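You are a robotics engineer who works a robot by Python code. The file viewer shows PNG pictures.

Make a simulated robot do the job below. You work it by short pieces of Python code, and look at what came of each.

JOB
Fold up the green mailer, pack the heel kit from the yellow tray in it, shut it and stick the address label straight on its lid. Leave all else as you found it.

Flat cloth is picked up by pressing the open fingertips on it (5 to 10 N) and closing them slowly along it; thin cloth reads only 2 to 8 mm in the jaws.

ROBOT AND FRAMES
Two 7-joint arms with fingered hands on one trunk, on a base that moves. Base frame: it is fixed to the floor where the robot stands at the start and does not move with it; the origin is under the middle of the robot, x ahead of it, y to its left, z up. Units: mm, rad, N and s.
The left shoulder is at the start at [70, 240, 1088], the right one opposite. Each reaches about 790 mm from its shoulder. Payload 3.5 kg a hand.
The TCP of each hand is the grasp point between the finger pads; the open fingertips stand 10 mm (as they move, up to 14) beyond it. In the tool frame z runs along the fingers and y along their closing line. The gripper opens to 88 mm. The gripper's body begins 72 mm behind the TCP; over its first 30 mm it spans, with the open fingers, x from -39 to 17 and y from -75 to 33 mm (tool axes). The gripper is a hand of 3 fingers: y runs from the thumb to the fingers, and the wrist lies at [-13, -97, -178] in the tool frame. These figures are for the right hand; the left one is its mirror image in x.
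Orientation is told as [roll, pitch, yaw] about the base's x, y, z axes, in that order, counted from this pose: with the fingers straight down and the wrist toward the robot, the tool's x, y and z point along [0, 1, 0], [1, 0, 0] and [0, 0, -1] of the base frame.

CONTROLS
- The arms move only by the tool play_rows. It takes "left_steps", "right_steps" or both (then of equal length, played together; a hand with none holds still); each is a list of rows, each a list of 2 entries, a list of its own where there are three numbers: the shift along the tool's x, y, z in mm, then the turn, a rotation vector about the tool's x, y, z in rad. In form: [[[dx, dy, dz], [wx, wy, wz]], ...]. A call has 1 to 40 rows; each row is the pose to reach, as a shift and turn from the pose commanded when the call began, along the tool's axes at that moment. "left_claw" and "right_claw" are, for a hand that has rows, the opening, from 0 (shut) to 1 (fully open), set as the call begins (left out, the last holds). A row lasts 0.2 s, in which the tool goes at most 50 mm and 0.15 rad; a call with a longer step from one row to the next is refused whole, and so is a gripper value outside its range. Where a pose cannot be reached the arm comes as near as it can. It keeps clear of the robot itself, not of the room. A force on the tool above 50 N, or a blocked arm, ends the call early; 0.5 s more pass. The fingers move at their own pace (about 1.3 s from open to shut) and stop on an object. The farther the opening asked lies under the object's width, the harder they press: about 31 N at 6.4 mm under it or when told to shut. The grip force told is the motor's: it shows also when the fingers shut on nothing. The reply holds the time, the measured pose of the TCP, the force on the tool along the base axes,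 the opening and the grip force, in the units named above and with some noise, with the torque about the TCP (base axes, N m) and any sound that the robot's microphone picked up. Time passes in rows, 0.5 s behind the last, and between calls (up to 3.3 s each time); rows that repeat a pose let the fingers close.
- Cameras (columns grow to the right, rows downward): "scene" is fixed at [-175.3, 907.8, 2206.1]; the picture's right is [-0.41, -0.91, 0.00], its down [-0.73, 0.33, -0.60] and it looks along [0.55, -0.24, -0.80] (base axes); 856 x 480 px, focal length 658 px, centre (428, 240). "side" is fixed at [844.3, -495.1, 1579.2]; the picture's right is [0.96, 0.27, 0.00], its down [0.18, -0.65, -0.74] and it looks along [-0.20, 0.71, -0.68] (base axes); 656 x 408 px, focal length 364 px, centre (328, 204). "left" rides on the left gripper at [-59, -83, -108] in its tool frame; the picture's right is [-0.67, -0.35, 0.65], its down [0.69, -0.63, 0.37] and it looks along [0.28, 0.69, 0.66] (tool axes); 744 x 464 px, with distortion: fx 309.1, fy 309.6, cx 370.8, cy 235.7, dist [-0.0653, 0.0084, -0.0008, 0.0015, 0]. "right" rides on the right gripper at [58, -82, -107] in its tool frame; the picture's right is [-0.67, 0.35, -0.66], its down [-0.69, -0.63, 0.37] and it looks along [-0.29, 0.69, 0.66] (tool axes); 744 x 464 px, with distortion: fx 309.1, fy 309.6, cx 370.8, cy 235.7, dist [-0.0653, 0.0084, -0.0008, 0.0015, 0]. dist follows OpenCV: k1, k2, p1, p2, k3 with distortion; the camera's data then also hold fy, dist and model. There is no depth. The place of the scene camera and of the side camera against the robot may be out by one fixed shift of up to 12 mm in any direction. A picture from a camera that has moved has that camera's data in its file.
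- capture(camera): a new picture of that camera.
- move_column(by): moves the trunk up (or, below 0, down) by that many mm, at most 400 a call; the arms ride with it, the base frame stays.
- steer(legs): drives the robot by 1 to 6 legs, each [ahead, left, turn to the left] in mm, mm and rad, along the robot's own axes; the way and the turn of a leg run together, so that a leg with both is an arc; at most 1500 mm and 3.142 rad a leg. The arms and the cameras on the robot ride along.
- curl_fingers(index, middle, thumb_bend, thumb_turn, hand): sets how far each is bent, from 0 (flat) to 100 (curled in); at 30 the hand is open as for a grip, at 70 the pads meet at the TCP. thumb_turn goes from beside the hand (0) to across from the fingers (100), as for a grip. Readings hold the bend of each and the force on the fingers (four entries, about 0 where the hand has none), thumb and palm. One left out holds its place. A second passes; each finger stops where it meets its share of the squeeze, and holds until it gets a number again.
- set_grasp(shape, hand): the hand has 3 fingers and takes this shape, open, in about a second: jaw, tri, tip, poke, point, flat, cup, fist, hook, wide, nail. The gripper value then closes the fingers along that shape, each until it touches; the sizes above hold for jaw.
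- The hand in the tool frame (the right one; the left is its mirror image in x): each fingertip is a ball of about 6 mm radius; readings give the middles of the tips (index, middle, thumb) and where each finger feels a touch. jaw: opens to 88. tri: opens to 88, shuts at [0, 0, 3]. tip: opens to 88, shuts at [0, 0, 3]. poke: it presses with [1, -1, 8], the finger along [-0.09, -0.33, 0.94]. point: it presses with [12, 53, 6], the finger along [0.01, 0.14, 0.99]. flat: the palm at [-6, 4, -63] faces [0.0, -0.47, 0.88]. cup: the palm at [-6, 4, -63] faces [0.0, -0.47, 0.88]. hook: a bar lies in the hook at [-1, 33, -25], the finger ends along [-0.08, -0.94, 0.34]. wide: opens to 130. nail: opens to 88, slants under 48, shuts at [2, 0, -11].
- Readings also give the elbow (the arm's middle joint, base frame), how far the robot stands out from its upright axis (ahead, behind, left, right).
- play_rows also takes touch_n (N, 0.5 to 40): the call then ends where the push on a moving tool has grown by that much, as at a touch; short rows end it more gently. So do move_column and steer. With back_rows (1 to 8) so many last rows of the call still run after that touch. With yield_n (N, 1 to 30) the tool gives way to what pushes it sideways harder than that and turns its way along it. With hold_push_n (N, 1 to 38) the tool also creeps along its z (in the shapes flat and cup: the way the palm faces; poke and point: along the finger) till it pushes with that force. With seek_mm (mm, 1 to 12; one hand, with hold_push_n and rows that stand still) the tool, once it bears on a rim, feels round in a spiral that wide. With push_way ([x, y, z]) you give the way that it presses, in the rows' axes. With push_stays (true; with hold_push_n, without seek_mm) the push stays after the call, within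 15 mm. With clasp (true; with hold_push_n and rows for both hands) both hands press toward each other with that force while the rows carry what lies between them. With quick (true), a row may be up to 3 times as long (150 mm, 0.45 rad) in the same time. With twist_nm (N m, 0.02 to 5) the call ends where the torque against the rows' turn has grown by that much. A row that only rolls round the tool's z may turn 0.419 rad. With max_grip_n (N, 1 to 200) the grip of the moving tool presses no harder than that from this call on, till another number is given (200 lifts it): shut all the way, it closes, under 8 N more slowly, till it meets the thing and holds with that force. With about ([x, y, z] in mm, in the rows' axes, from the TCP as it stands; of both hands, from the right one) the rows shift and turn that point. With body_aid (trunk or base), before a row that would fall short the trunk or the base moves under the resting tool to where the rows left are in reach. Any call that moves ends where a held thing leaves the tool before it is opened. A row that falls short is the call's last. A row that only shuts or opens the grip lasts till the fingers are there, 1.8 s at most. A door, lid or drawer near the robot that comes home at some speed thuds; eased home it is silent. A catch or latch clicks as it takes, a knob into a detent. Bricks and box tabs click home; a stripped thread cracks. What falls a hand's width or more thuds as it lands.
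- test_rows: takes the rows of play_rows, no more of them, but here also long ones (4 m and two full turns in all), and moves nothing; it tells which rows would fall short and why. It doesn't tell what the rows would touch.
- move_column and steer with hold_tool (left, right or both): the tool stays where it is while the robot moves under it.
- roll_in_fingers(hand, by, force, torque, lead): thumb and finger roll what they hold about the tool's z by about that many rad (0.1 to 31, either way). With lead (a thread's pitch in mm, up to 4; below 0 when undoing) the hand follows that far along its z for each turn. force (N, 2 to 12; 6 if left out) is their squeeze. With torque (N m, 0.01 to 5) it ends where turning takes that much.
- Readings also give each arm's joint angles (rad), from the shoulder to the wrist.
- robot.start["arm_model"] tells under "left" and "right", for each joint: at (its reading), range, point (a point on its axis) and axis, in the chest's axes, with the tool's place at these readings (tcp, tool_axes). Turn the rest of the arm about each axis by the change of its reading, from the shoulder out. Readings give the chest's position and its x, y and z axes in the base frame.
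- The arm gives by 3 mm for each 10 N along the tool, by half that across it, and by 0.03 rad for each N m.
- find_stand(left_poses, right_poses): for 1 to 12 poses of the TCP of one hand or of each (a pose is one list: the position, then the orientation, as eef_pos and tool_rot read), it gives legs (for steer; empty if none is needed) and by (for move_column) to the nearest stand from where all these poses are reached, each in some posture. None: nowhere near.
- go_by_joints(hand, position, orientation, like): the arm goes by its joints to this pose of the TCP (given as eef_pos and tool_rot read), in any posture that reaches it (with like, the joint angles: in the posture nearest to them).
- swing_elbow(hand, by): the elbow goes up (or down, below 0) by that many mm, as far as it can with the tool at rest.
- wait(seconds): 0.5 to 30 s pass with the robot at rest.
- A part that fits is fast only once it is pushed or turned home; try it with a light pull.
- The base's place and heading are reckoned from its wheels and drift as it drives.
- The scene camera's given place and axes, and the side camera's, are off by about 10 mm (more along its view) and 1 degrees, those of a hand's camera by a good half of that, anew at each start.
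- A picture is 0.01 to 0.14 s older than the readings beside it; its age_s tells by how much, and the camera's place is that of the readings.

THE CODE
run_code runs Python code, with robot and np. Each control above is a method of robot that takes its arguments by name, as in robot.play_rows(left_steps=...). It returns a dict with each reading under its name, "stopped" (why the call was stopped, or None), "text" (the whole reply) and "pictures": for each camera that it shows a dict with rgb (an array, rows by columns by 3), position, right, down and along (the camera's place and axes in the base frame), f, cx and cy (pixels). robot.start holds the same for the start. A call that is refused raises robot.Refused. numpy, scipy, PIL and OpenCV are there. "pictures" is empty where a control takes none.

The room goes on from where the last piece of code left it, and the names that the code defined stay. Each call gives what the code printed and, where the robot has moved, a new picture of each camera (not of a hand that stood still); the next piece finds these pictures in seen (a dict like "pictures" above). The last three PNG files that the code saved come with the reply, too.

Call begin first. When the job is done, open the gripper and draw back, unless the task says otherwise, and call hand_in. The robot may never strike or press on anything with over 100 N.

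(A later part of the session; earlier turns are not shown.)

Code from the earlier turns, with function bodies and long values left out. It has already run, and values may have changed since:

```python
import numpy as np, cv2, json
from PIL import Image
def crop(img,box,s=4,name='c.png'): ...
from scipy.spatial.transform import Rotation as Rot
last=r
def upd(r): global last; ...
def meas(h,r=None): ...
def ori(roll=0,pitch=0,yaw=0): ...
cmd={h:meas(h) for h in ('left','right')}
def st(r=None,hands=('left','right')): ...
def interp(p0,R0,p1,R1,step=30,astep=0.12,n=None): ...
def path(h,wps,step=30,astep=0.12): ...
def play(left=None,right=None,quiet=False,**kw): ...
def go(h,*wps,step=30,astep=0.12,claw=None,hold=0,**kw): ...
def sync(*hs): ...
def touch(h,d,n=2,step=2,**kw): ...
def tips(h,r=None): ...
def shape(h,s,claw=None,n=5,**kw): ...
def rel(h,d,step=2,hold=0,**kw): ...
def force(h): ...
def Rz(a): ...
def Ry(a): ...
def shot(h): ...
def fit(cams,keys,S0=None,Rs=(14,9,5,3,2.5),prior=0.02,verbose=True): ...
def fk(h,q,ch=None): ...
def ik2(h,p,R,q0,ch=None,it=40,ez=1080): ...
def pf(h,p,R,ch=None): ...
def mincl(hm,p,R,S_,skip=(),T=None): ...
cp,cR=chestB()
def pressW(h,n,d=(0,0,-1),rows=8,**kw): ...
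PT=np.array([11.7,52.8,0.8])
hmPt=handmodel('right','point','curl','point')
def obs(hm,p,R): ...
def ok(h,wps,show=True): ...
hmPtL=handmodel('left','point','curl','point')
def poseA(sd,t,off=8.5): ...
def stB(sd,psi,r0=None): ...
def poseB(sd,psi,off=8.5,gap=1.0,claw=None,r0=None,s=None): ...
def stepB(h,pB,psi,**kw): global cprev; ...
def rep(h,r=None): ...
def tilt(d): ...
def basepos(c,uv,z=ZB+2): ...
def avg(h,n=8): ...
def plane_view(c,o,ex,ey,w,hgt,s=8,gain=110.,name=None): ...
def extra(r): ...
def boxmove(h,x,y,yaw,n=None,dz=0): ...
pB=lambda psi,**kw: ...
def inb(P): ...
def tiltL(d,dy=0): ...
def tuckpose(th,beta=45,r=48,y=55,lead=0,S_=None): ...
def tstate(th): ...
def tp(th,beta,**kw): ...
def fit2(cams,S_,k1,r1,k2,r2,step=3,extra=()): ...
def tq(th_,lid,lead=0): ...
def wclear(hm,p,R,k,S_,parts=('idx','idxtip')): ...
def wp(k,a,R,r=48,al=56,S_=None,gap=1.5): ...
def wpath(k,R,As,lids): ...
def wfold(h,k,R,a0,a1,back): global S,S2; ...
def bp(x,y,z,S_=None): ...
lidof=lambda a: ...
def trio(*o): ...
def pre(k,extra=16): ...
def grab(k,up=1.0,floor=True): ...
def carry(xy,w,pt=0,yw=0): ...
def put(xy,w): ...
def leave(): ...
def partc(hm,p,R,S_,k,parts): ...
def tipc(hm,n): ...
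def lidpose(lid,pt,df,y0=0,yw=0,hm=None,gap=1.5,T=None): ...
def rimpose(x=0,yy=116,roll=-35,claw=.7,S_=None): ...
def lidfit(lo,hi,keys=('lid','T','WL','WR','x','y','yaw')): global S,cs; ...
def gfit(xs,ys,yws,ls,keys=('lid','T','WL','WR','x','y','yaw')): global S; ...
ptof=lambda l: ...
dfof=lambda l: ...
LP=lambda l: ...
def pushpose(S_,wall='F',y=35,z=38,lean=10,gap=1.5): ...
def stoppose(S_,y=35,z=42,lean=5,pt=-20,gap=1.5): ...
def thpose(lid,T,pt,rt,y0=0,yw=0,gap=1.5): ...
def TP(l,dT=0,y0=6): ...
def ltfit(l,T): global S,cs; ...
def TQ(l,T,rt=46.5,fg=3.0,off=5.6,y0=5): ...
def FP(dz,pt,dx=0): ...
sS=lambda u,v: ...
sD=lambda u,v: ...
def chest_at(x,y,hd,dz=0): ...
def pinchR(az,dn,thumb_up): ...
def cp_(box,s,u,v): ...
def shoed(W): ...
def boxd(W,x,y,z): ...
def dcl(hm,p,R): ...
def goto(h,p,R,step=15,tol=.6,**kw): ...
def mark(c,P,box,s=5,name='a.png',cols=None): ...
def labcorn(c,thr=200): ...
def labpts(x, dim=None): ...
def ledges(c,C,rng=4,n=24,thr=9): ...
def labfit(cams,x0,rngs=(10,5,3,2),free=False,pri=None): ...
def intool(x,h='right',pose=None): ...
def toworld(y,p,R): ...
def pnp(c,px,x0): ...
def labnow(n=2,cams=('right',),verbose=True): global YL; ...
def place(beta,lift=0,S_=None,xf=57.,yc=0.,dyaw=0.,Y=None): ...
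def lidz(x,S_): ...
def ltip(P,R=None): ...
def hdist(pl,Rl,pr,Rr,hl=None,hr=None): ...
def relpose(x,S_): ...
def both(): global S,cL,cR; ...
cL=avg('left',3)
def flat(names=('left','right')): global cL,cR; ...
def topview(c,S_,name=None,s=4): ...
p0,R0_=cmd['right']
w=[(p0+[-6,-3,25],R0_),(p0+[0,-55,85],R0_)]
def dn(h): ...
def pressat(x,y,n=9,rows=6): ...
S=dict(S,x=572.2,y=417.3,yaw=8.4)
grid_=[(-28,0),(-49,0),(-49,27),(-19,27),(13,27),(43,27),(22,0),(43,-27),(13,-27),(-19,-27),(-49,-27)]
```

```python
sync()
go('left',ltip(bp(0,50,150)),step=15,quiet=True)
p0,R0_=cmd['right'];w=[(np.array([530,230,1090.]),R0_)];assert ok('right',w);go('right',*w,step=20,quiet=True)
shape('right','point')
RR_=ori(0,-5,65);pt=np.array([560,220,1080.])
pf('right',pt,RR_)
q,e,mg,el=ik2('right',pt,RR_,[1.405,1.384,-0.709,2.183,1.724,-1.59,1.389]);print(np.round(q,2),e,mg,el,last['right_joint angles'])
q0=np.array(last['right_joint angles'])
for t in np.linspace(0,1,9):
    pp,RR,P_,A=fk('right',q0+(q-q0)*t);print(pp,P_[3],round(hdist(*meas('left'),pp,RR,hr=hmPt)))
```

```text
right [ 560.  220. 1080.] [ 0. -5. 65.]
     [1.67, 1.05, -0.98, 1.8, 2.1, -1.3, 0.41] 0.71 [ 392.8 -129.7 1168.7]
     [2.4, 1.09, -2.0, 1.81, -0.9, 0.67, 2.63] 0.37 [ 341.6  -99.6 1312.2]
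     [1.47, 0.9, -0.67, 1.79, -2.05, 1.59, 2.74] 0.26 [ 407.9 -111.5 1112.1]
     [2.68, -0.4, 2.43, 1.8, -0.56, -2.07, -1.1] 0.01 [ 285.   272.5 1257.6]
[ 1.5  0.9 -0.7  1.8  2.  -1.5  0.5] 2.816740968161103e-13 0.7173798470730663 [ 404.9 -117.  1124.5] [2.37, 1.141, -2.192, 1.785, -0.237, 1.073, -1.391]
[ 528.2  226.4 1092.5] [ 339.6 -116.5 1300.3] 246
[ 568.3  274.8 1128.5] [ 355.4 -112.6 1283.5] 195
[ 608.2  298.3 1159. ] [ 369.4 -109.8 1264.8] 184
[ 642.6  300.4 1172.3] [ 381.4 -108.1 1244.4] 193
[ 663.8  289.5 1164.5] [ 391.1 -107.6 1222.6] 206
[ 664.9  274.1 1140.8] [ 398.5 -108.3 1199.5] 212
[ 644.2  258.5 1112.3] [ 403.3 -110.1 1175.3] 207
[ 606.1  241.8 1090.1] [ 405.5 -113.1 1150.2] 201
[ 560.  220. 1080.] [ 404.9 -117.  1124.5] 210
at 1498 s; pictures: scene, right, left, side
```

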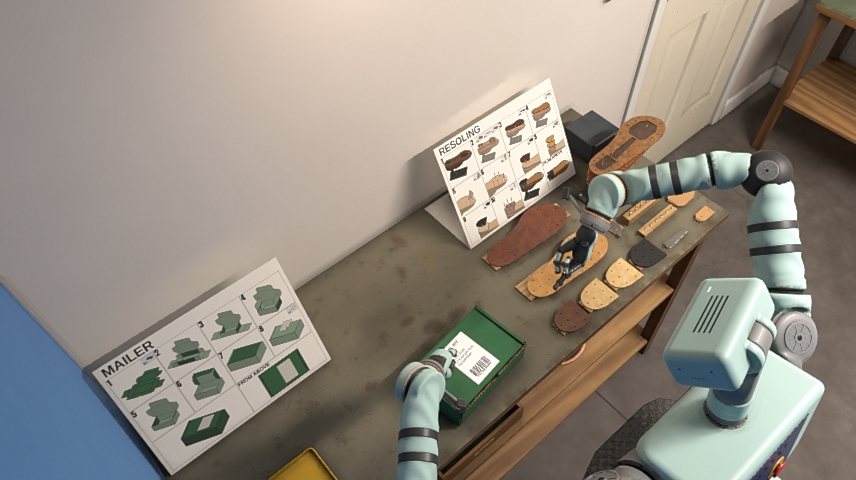

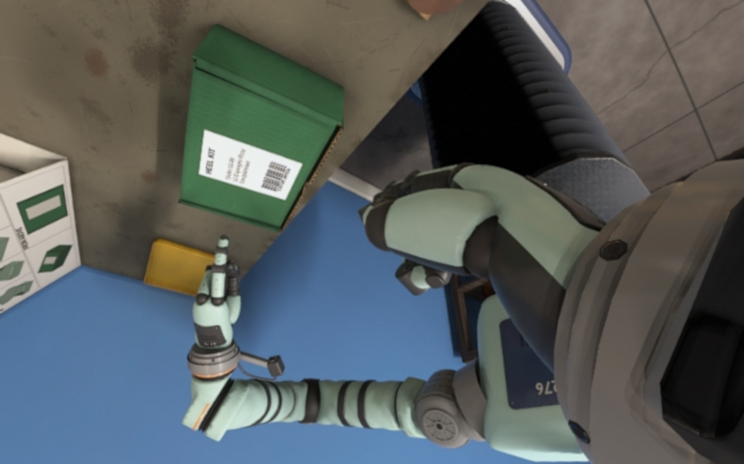

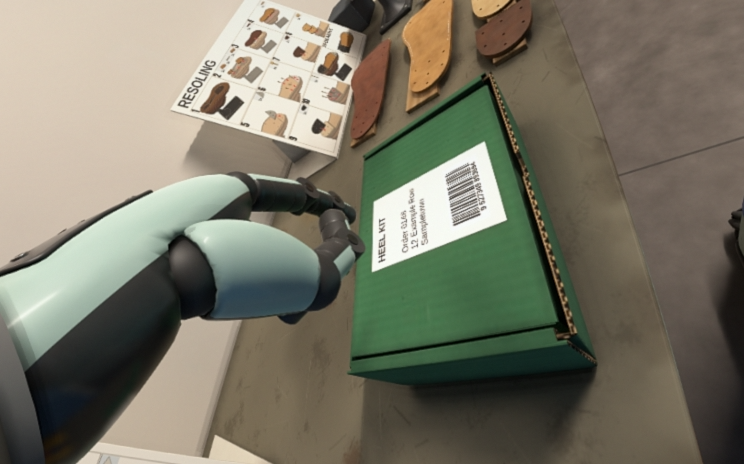

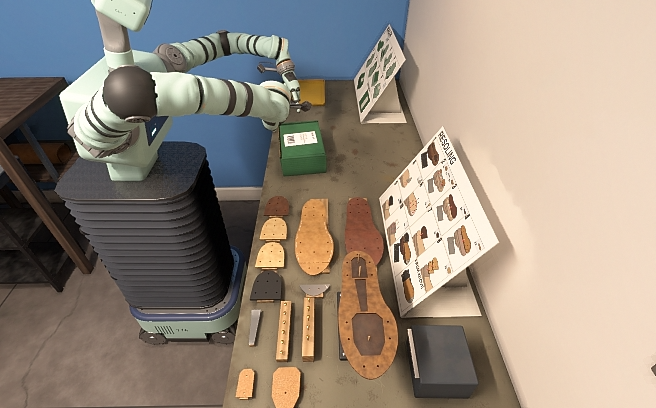

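```python
sync('right');ws=[fk('right',q0+(q-q0)*t)[:2] for t in np.linspace(0,1,31)[1:]]
assert ok('right',ws);r=play(right=ws+[ws[-1]]);print(last['right_joint angles'])
assert not r['stopped']
def rtip(P): return np.array(P,float)-RR_@PT,RR_
w=[rtip(bp(-3,-80,130)),rtip(bp(-3,-80,88))];sync('right')
print(hdist(*ltip(bp(-3,-25,78)),*w[1],hr=hmPt),mincl(hmPt,*rtip(bp(-3,-80,76)),S,skip=('idxtip',)),obs(hmPt,*w[1]))
assert ok('right',path('right',w,20,.1));go('right',*w,step=15,hold=2,quiet=True)
r=touch('right',[0,0,-18],n=2.5,step=1.5,quiet=True);print(r['stopped'],inb(tips('right')[0]))
sync('right');pressW('right',9,rows=6);Sx,x=flat()
```

```text
t=1504.5 stopped=None robotB [ 46.3 273.9   0.7] out [539.0, 263.0, 580.0, 469.0] trunk [-189.0, 265.0]
  right p [ 559.2  221.9 1080. ] rpy [ 0.1 -5.  64.9] F [-0.1  1.1 -0.1] open 80.7 gf 0.0 ff [0.1, 0.0, 0.0, 0.0, 0.1, 0.1] elb [ 369.4 -131.1 1228.6]
  >> right joints allow a turn about the tool's z of: [2.443, -1.047]
[1.932, 1.14, -1.349, 1.82, 2.211, -1.033, 0.26]
39.06029020674286 7.33488145207448 (135.2, 'soles', 'thm')
stopped in row 12 (right hand): the force on the tool changed by as much as was asked; the commanded pose now lies on the row's line, as far along as the tool got [ -0.2 -80.1  75.6]
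t=1512.4 stopped=None robotB [ 46.3 273.9   0.7] out [551.0, 263.0, 580.0, 420.0] trunk [-187.0, 268.0]
  right p [570.7 283.4 870.9] rpy [ 0.2 -6.  65.1] F [-0.2 -1.5  8.1] open 0.0 gf 0.2 ff [8.0, 0.0, 0.0, 0.0, 0.1, 0.0] elb [ 422.5  -80.1 1123.5]
  >> right joints allow a turn about the tool's z of: [0.0, 0.0]
L box [572.9, 417.1, 8.5, 802.8, 90.5] centre [-2.1  0.5 73.1] rpy [-0.4 -1.7  0.7] 0.02 [24 24 24 24]
R box [573.9, 418.8, 8.1, 802.8, 90.5] centre [-3.5 -2.1 74.2] rpy [ 0.2 -1.6  1.3] 0.01 [24 24 21 22]
LR box [573.9, 417.7, 8.1, 802.8, 90.6] centre [-3.1  0.3 73.5] rpy [ 0.2 -1.7  1.1] 0.25 [48 48 45 46]
at 1512 s; pictures: scene, right, side
```

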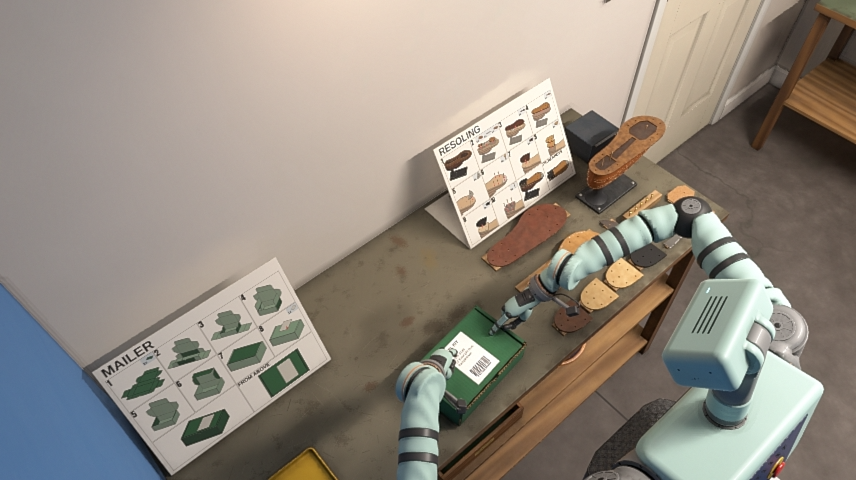

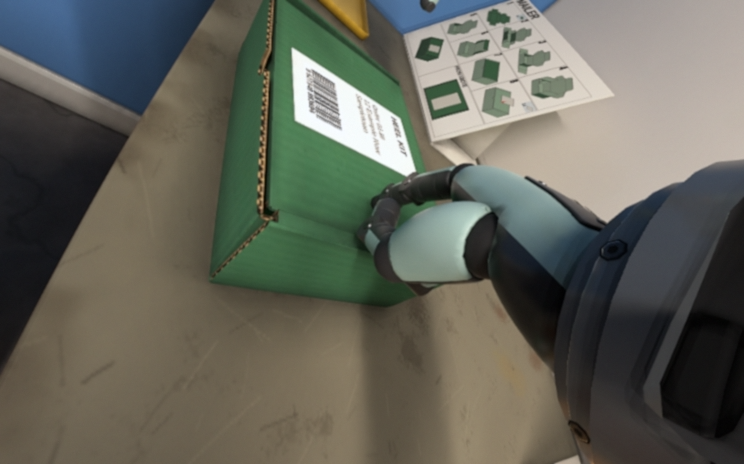

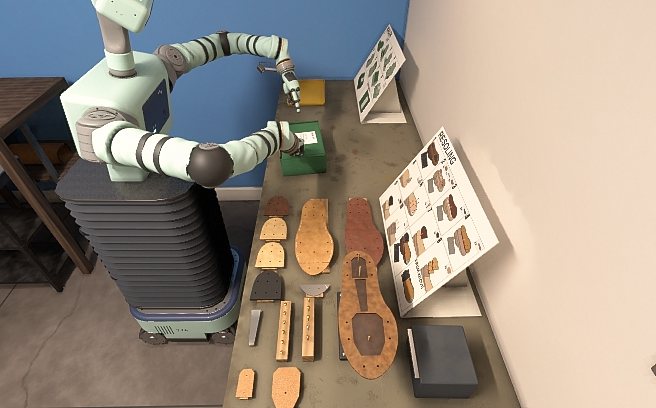

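```python
cR0=avg('right',4)
sync('left');go('left',ltip(bp(-3,-5,110)),ltip(bp(-3,-5,86)),step=12,hold=1,quiet=True)
r=touch('left',[0,0,-16],n=2.2,step=1.5,quiet=True);print(inb(tips('left')[0]))
sync('left');p0,R0_=cmd['left'];ey=Rz(S['yaw'])[:,1]
r=play(left=[(p0,R0_)]*3+interp(p0,R0_,p0+9*ey,R0_,1.),hold_push_n=3,push_way=dn('left'));st(hands=['right']);print(inb(tips('left')[0]))
sync('left');rel('left',[0,0,20],step=5,hold=1,quiet=True)
Sx,x=flat()
Image.fromarray(np.hstack([np.array(crop(c['rgb'],(230,20,450,240),3,'x.png')) for c in (cR0,cR)])).save('a.png')
```

```text
[-4.1 -4.1 76.5]
t=1520.2 stopped=None robotB [ 46.3 273.9   0.7] out [550.0, 263.0, 563.0, 420.0] trunk [-187.0, 268.0]
  left p [546.8 471.4 873.3] rpy [  0.1  -5.2 -55.2] F [-0.6 -0.7  3.8] open 80.3 gf 0.1 ff [2.9, 0.0, 0.1, 0.1, 0.0, 0.0] elb [ 277.8  760.9 1030.8]
  >> left joints allow a turn about the tool's z of: [4.363, -1.745]
t=1520.2 stopped=None robotB [ 46.3 273.9   0.7] out [550.0, 263.0, 563.0, 420.0] trunk [-187.0, 268.0]
  right p [570.6 284.6 871.4] rpy [ 0.1 -6.1 65. ] F [-0.4  0.5  9.3] open 0.0 gf 0.0 ff [8.9, 0.1, 0.0, 0.0, 0.0, 0.0] elb [ 421.9  -78.6 1120.2]
  >> left joints allow a turn about the tool's z of: [4.363, -1.745]
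[-4.2  6.1 75.1]
L box [570.9, 417.1, 8.4, 802.8, 90.5] centre [-1.6  0.5 72.4] rpy [-0.2 -1.7  0.8] 0.02 [24 17 10 19]
R box [573.4, 419.5, 8.3, 802.8, 90.5] centre [-3.6 -2.  73.6] rpy [ 0.1 -1.5  1.1] 0.01 [24 24 20 22]
LR box [572.7, 417.8, 7.8, 802.8, 90.4] centre [-3.6  0.6 73. ] rpy [ 0.3 -1.9  1.3] 0.22 [38 41 29 42]
at 1522 s; pictures: scene, right, left, side, x.png, a.png
```

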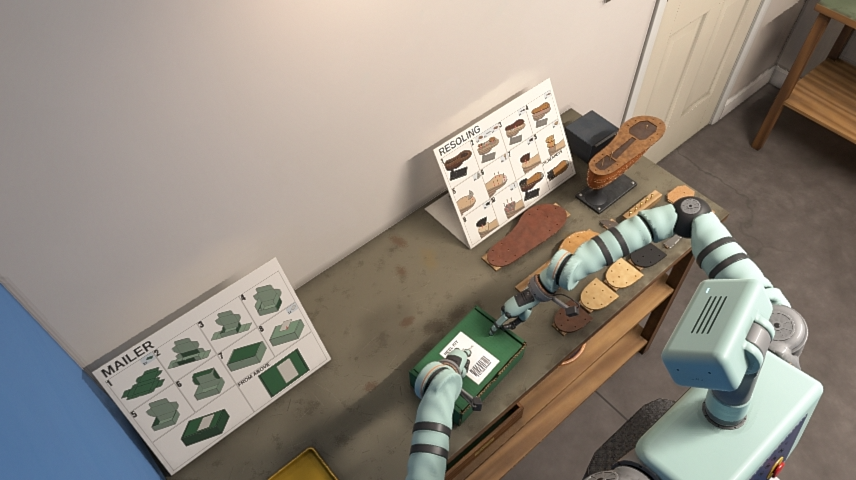

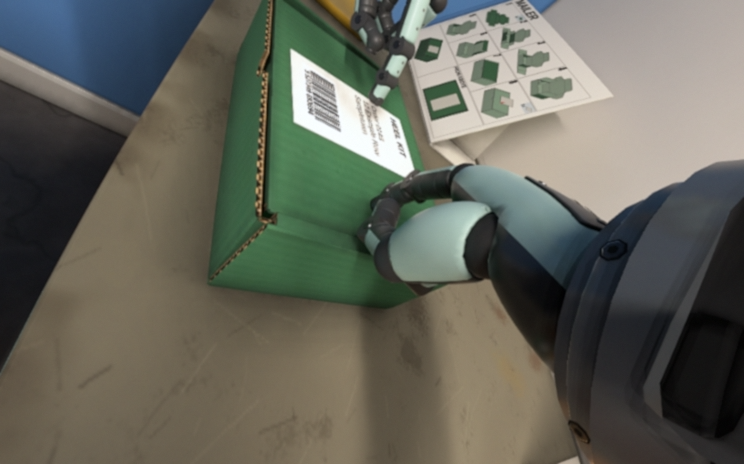

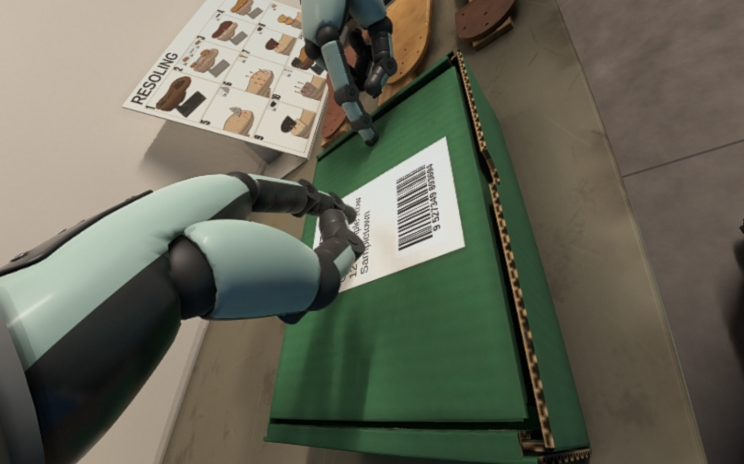

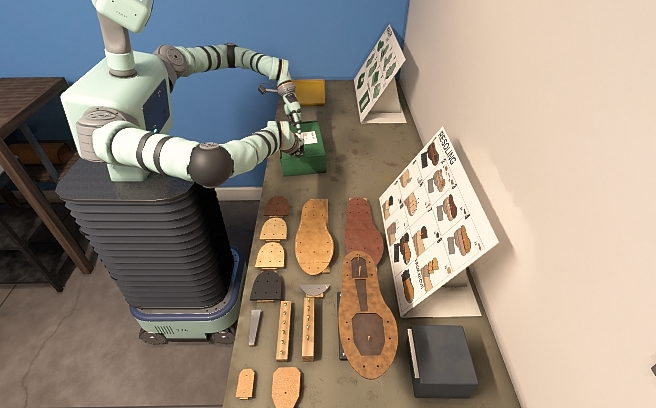

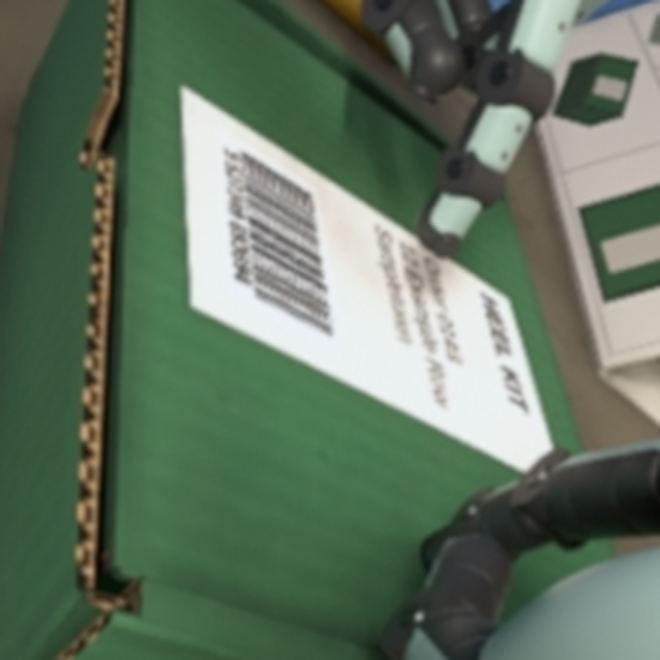

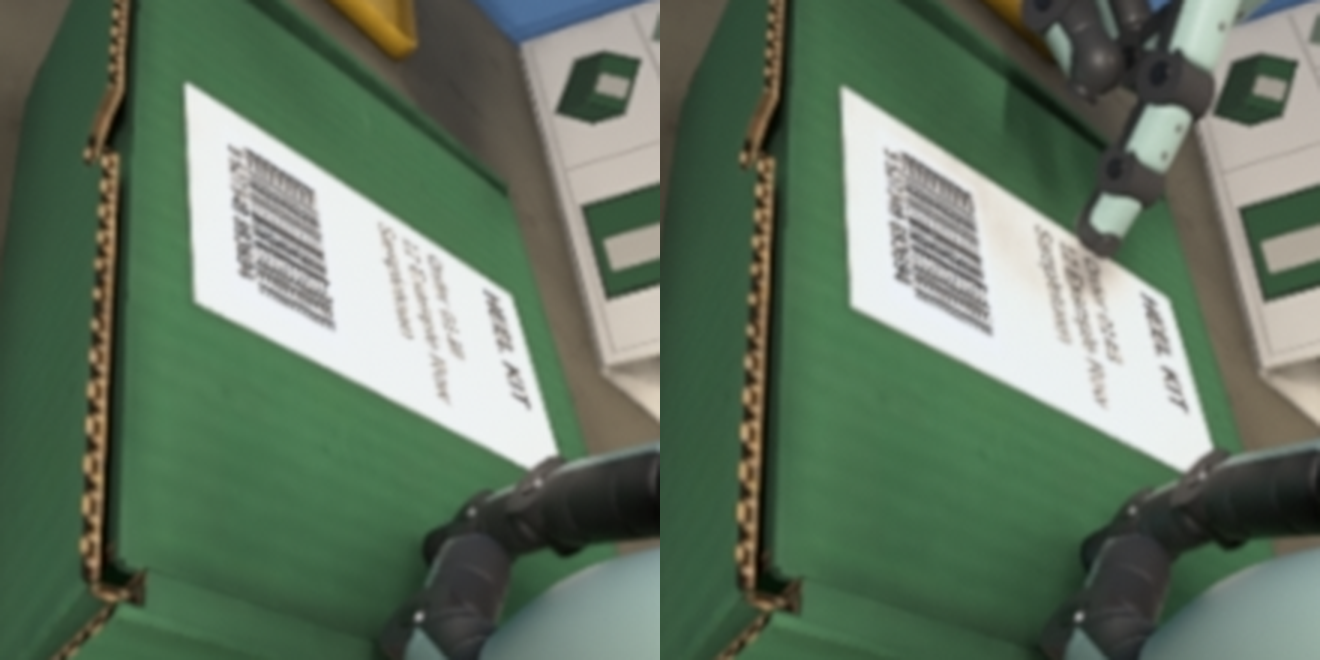

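```python
sync('right');rel('right',[0,0,25],step=5,quiet=True)
w=[rtip(bp(-10,-130,190))];assert ok('right',w);go('right',*w,step=20,quiet=True)
S=dict(S,x=572.6,y=417.8,yaw=8.3)
for x_,y_ in [(-3,30),(46,32),(47,-30),(-3,-30),(-52,-32),(-53,30),(-3,0)]:
    if not pressat(x_,y_,7 if (x_,y_)!=(-3,0) else 10,6): break
sync('left');rel('left',[0,0,30],step=6,quiet=True)
w=[ltip(bp(0,100,190))];assert ok('left',w);go('left',*w,step=20,hold=2)
Sx,x=flat()
```

```text
(-3, 30) touch [-3.5 29.1 76.1] pressed [-2.8 28.9 74.5] F [-0.3  1.8  7.7] 8.1 None []
(46, 32) touch [45.2 32.2 78.2] pressed [45.8 30.8 77. ] F [-0.4  0.5  5.9] 6.2 None []
(47, -30) touch [ 45.7 -28.6  75.5] pressed [ 46.6 -30.   75.8] F [-0.4  0.6  7.3] 6.7 None []
(-3, -30) touch [ -2.5 -28.9  75.4] pressed [ -2.2 -29.8  75.2] F [-1.6  1.8  7.1] 6.9 None []
(-52, -32) touch [-52.8 -31.1  73.6] pressed [-52.  -32.5  73.1] F [-0.7  1.8  7.7] 7.5 None []
(-53, 30) touch [-52.5  29.8  75.1] pressed [-53.2  29.8  73.9] F [-1.2  1.2  8.5] 7.9 None []
(-3, 0) touch [-2.6  1.  76.1] pressed [-2.4  0.8 74. ] F [-0.6  2.4  8.3] 8.6 None []
t=1568.7 stopped=None robotB [ 46.3 273.9   0.7] out [548.0, 263.0, 586.0, 460.0] trunk [-187.0, 268.0]
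  left p [541.2 564.6 988.3] rpy [  0.2  -4.1 -55.2] F [-0.5  0.2 -0.7] open 80.8 gf 0.1 ff [0.1, 0.0, 0.0, 0.0, 0.0, 0.0] elb [ 230.8  789.3 1121.1]
  >> left joints allow a turn about the tool's z of: [0.873, -2.094]
L box [572.6, 417.9, 8.3, 802.8, 90.5] centre [-2.5 -0.2 72.8] rpy [-0.3 -1.7  0.8] 0.02 [24 24 24 24]
R box [573.7, 419.0, 8.4, 802.8, 90.5] centre [-3.5 -1.8 73.6] rpy [ 0.3 -1.6  0.9] 0.02 [24 24 24 24]
LR box [573.3, 418.3, 8.3, 802.8, 91.1] centre [-3.  -0.5 73. ] rpy [ 0.1 -1.8  1. ] 0.23 [48 48 48 48]
at 1569 s; pictures: scene, right, left, side
```

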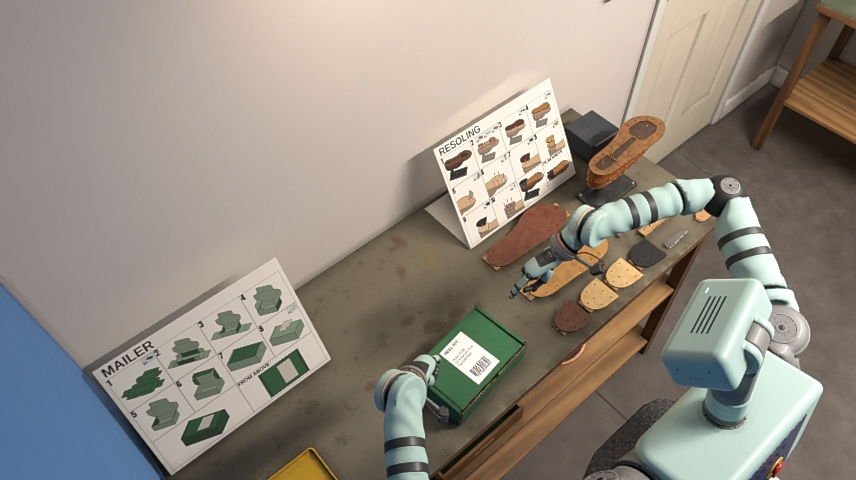

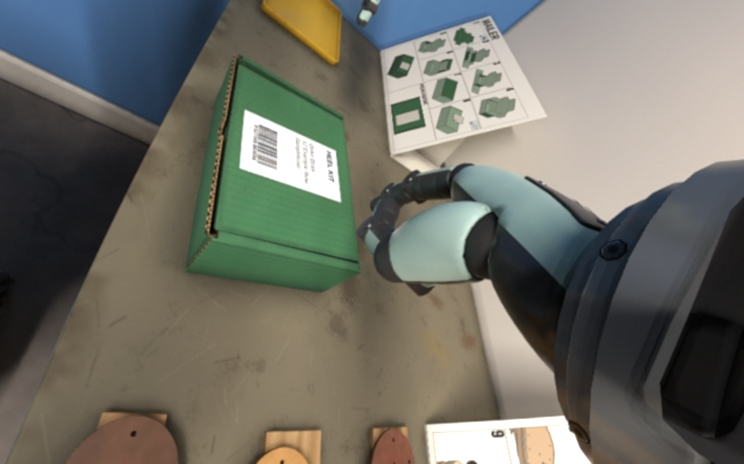

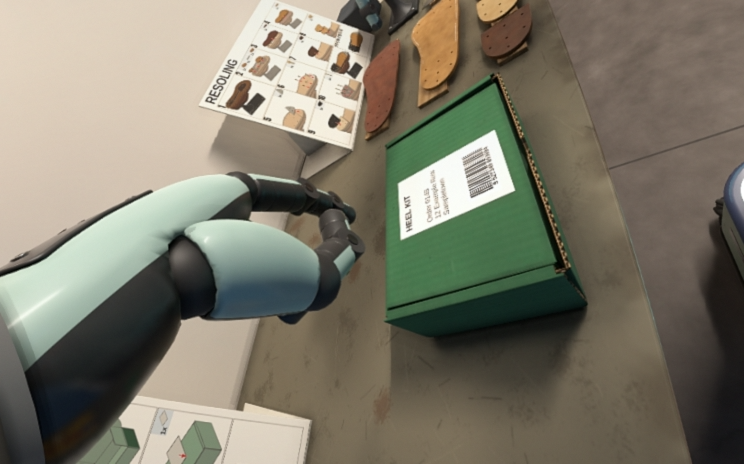

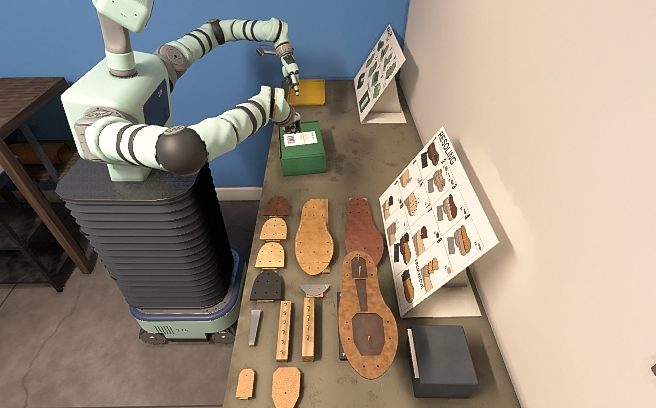

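```python
shape('left','jaw',1.0);shape('right','jaw',1.0);sync()
wl=[(np.array([510,640,1060.]),ori(0,-5,-35))];wr=[(np.array([540,150,1070.]),ori(0,-5,35))]
assert ok('left',wl) and ok('right',wr)
play(left=path('left',wl,20,.1),right=path('right',wr,20,.1))
upd(robot.wait(seconds=10));Sx,x=flat()
upd(robot.steer(legs=[[-150,0,0]]));sync();st()
upd(robot.wait(seconds=3))
P0=robot.start['pictures']
for k,nm in (('scene','a.png'),('side','b.png')):
    a=np.asarray(P0[k]['rgb']);b=np.asarray(shot(k)['rgb']);im=np.vstack([a,b]);Image.fromarray(im).resize((int(im.shape[1]*1.5),int(im.shape[0]*1.5)),Image.LANCZOS).save(nm)
Image.fromarray(np.hstack([topview(cL,S,s=3),topview(cR,S,s=3)])).save('c.png')
```

```text
t=1575.4 stopped=None robotB [ 46.3 273.9   0.7] out [547.0, 263.0, 582.0, 519.0] trunk [-187.0, 268.0]
  left p [ 507.5  643.  1061.5] rpy [ -0.1  -4.8 -35. ] F [0.4 0.7 0.3] open 85.6 gf 0.1 ff [0.1, 0.0, 0.0, 0.0, 0.0, 0.1] elb [ 141.8  778.1 1237.4]
  right p [ 537.9  150.  1067.9] rpy [-0.1 -5.  35.3] F [ 0.5  0.1 -0.3] open 87.1 gf 0.0 ff [0.0, 0.0, 0.1, 0.0, 0.0, 0.0] elb [ 315.  -179.2 1246.9]
  >> left joints allow a turn about the tool's z of: [0.873, -2.269]
  >> right joints allow a turn about the tool's z of: [2.094, -1.396]
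L box [572.1, 417.4, 8.1, 802.8, 90.5] centre [-3.1  1.1 72.7] rpy [-0.4 -1.9  1. ] 0.02 [24 24 24 24]
R box [574.3, 417.3, 8.2, 802.8, 90.5] centre [-4.  -2.1 74.3] rpy [ 0.3 -1.6  1.1] 0.01 [24 24 24 24]
LR box [573.6, 417.2, 8.3, 802.8, 91.0] centre [-3.1  0.3 71.5] rpy [ 0.  -2.   0.9] 0.42 [48 48 48 48]
t=1587.2 stopped=None robotB [-100.8  263.9    1.1] out [545.0, 255.0, 582.0, 519.0] trunk [-187.0, 268.0]
  left p [ 356.9  641.3 1062.3] rpy [  0.   -4.9 -34.7] F [ 0.4 -0.   0.4] open 85.6 gf 0.1 ff [0.0, 0.0, 0.1, 0.0, 0.0, 0.0] elb [ -12.4  776.6 1238.7]
  right p [ 389.7  150.8 1070.4] rpy [-0.2 -5.2 35.5] F [ 0.3 -0.4 -0.2] open 87.1 gf 0.2 ff [0.1, 0.0, 0.0, 0.0, 0.0, 0.0] elb [ 168.3 -178.5 1247.1]
at 1590 s; pictures: scene, right, left, side, a.png, b.png, c.png
```

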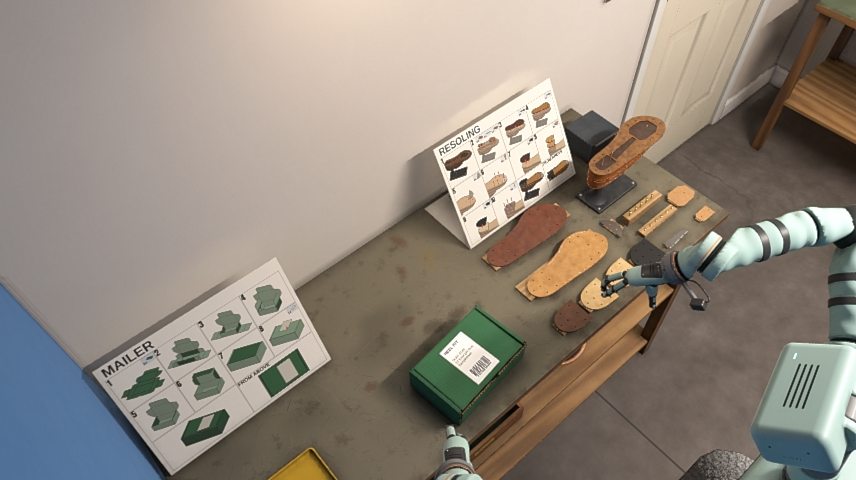

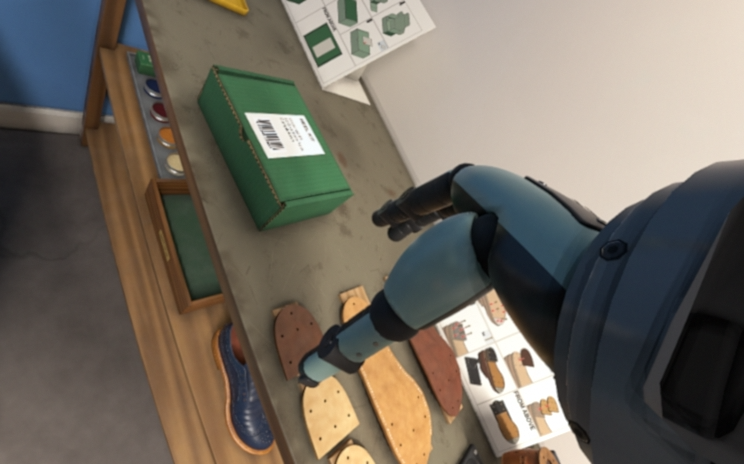

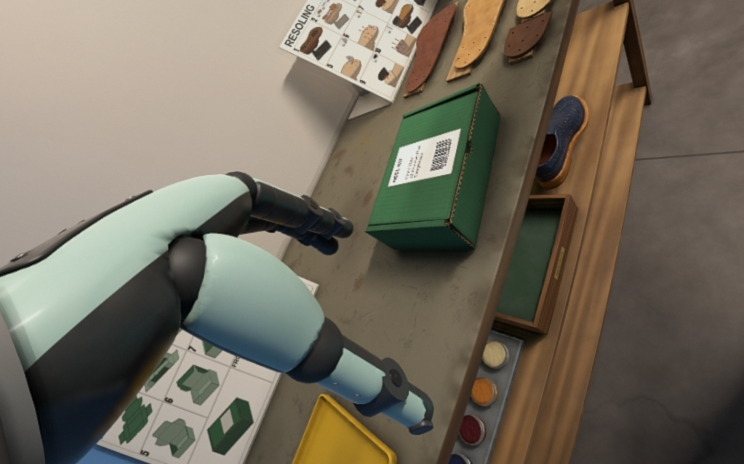

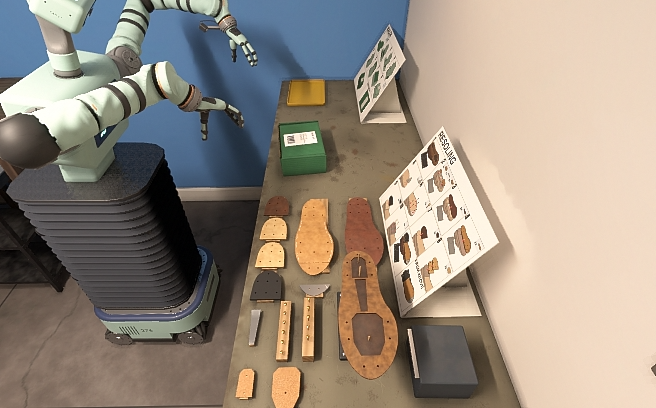

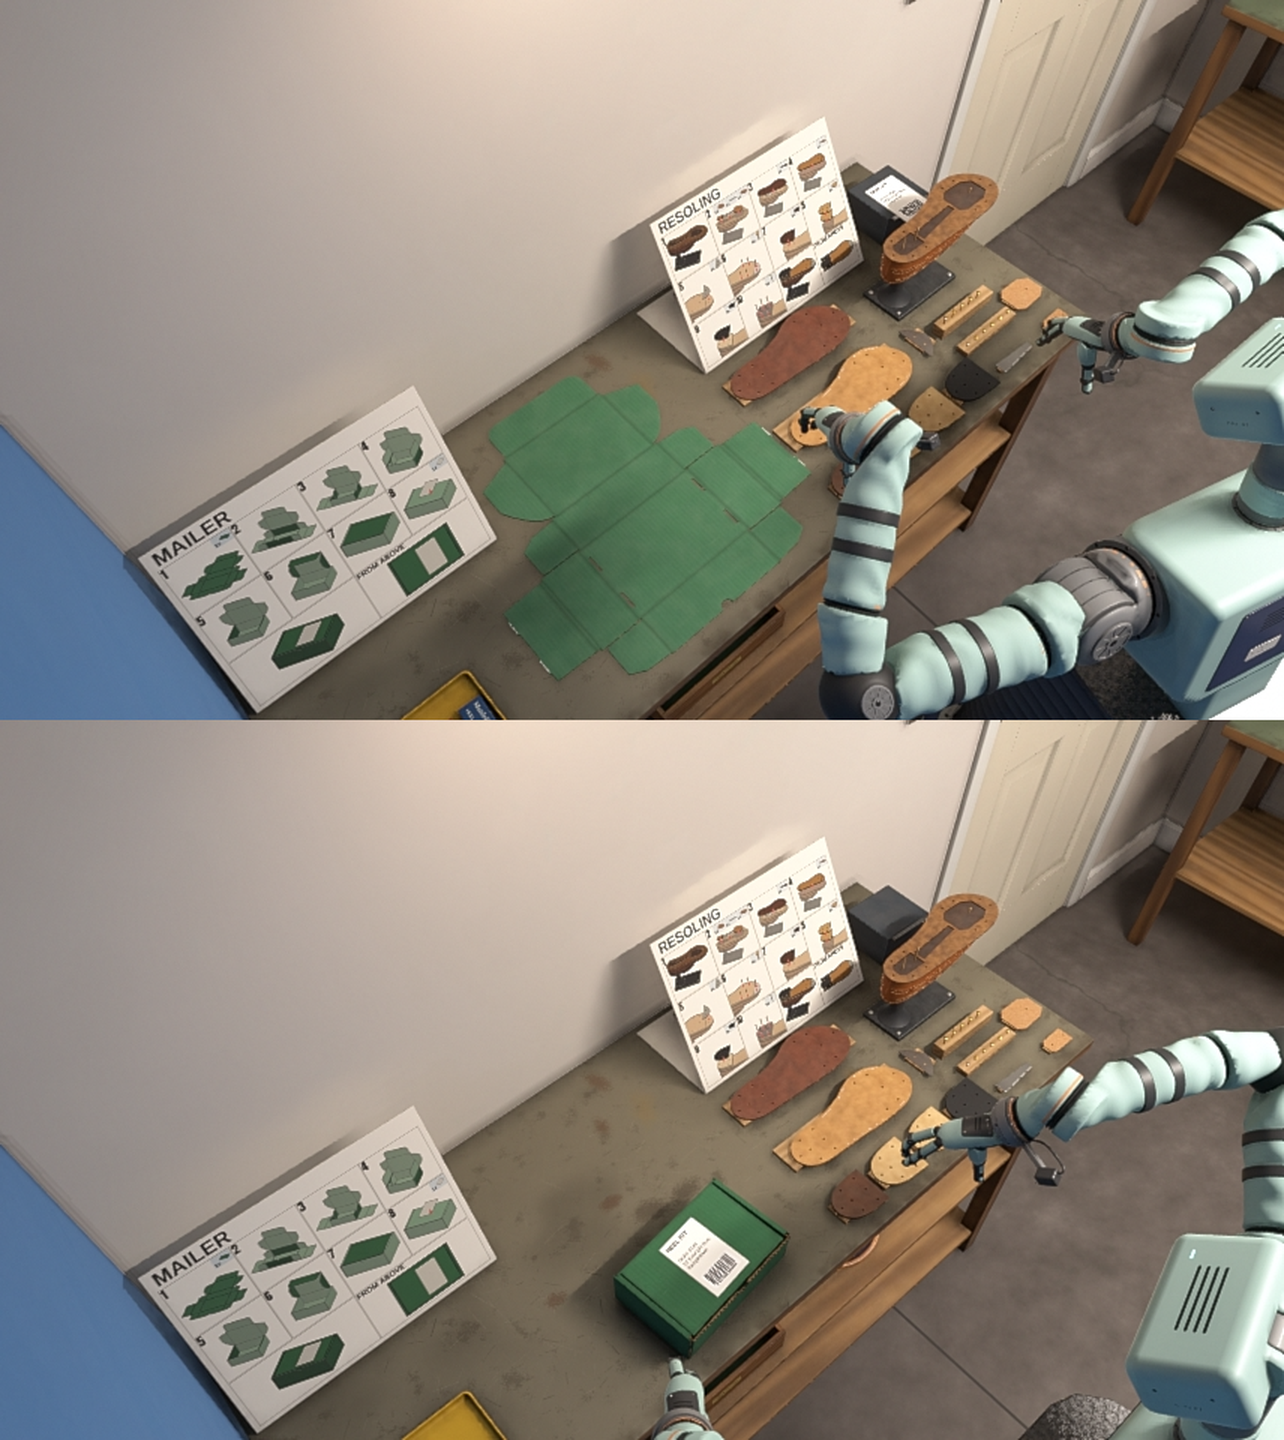

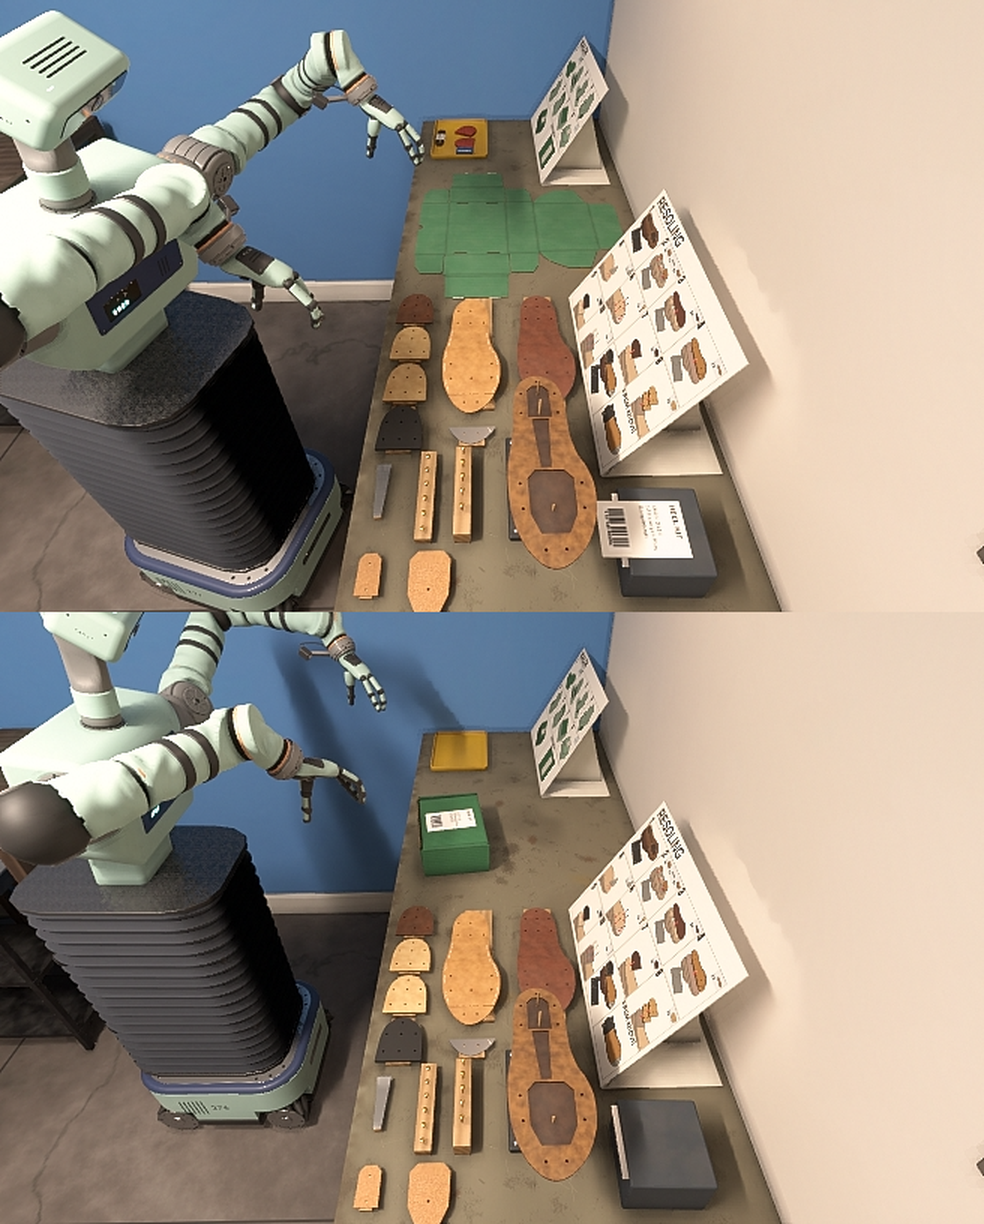

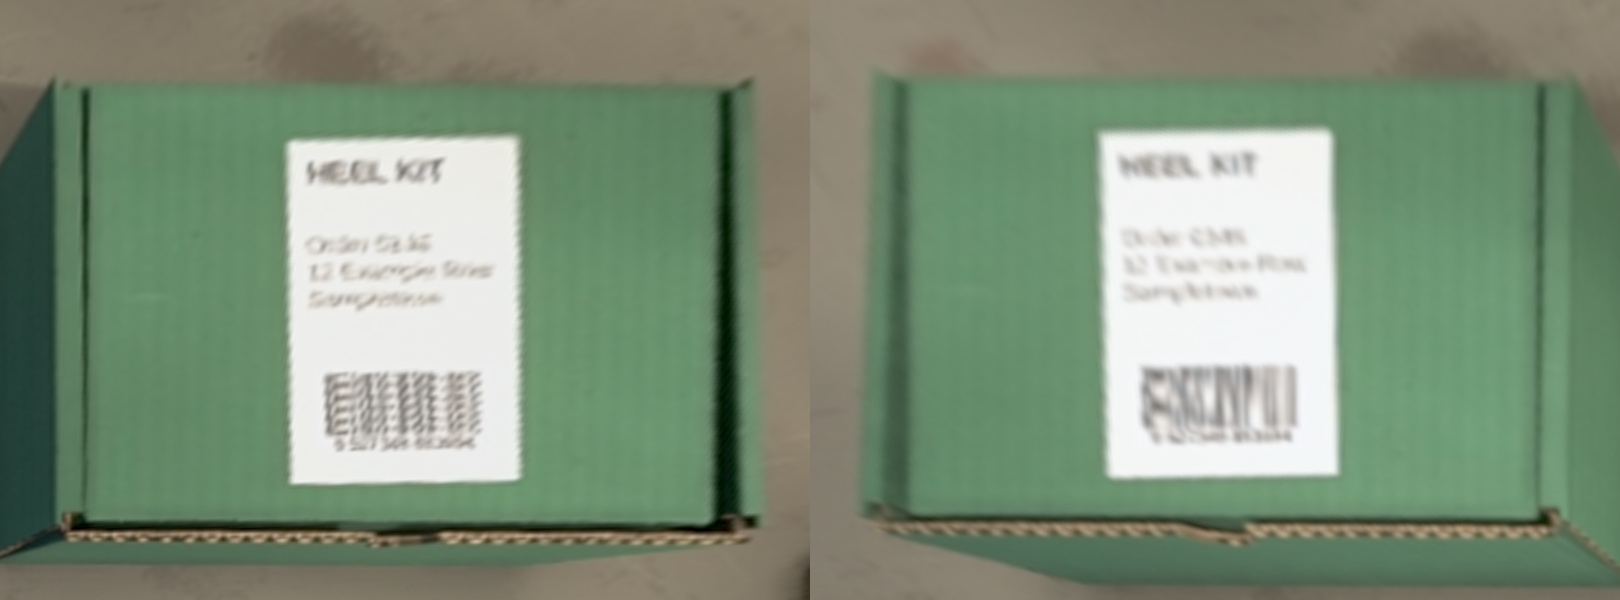

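Request:
hand_in()

```text
Handed in.
```

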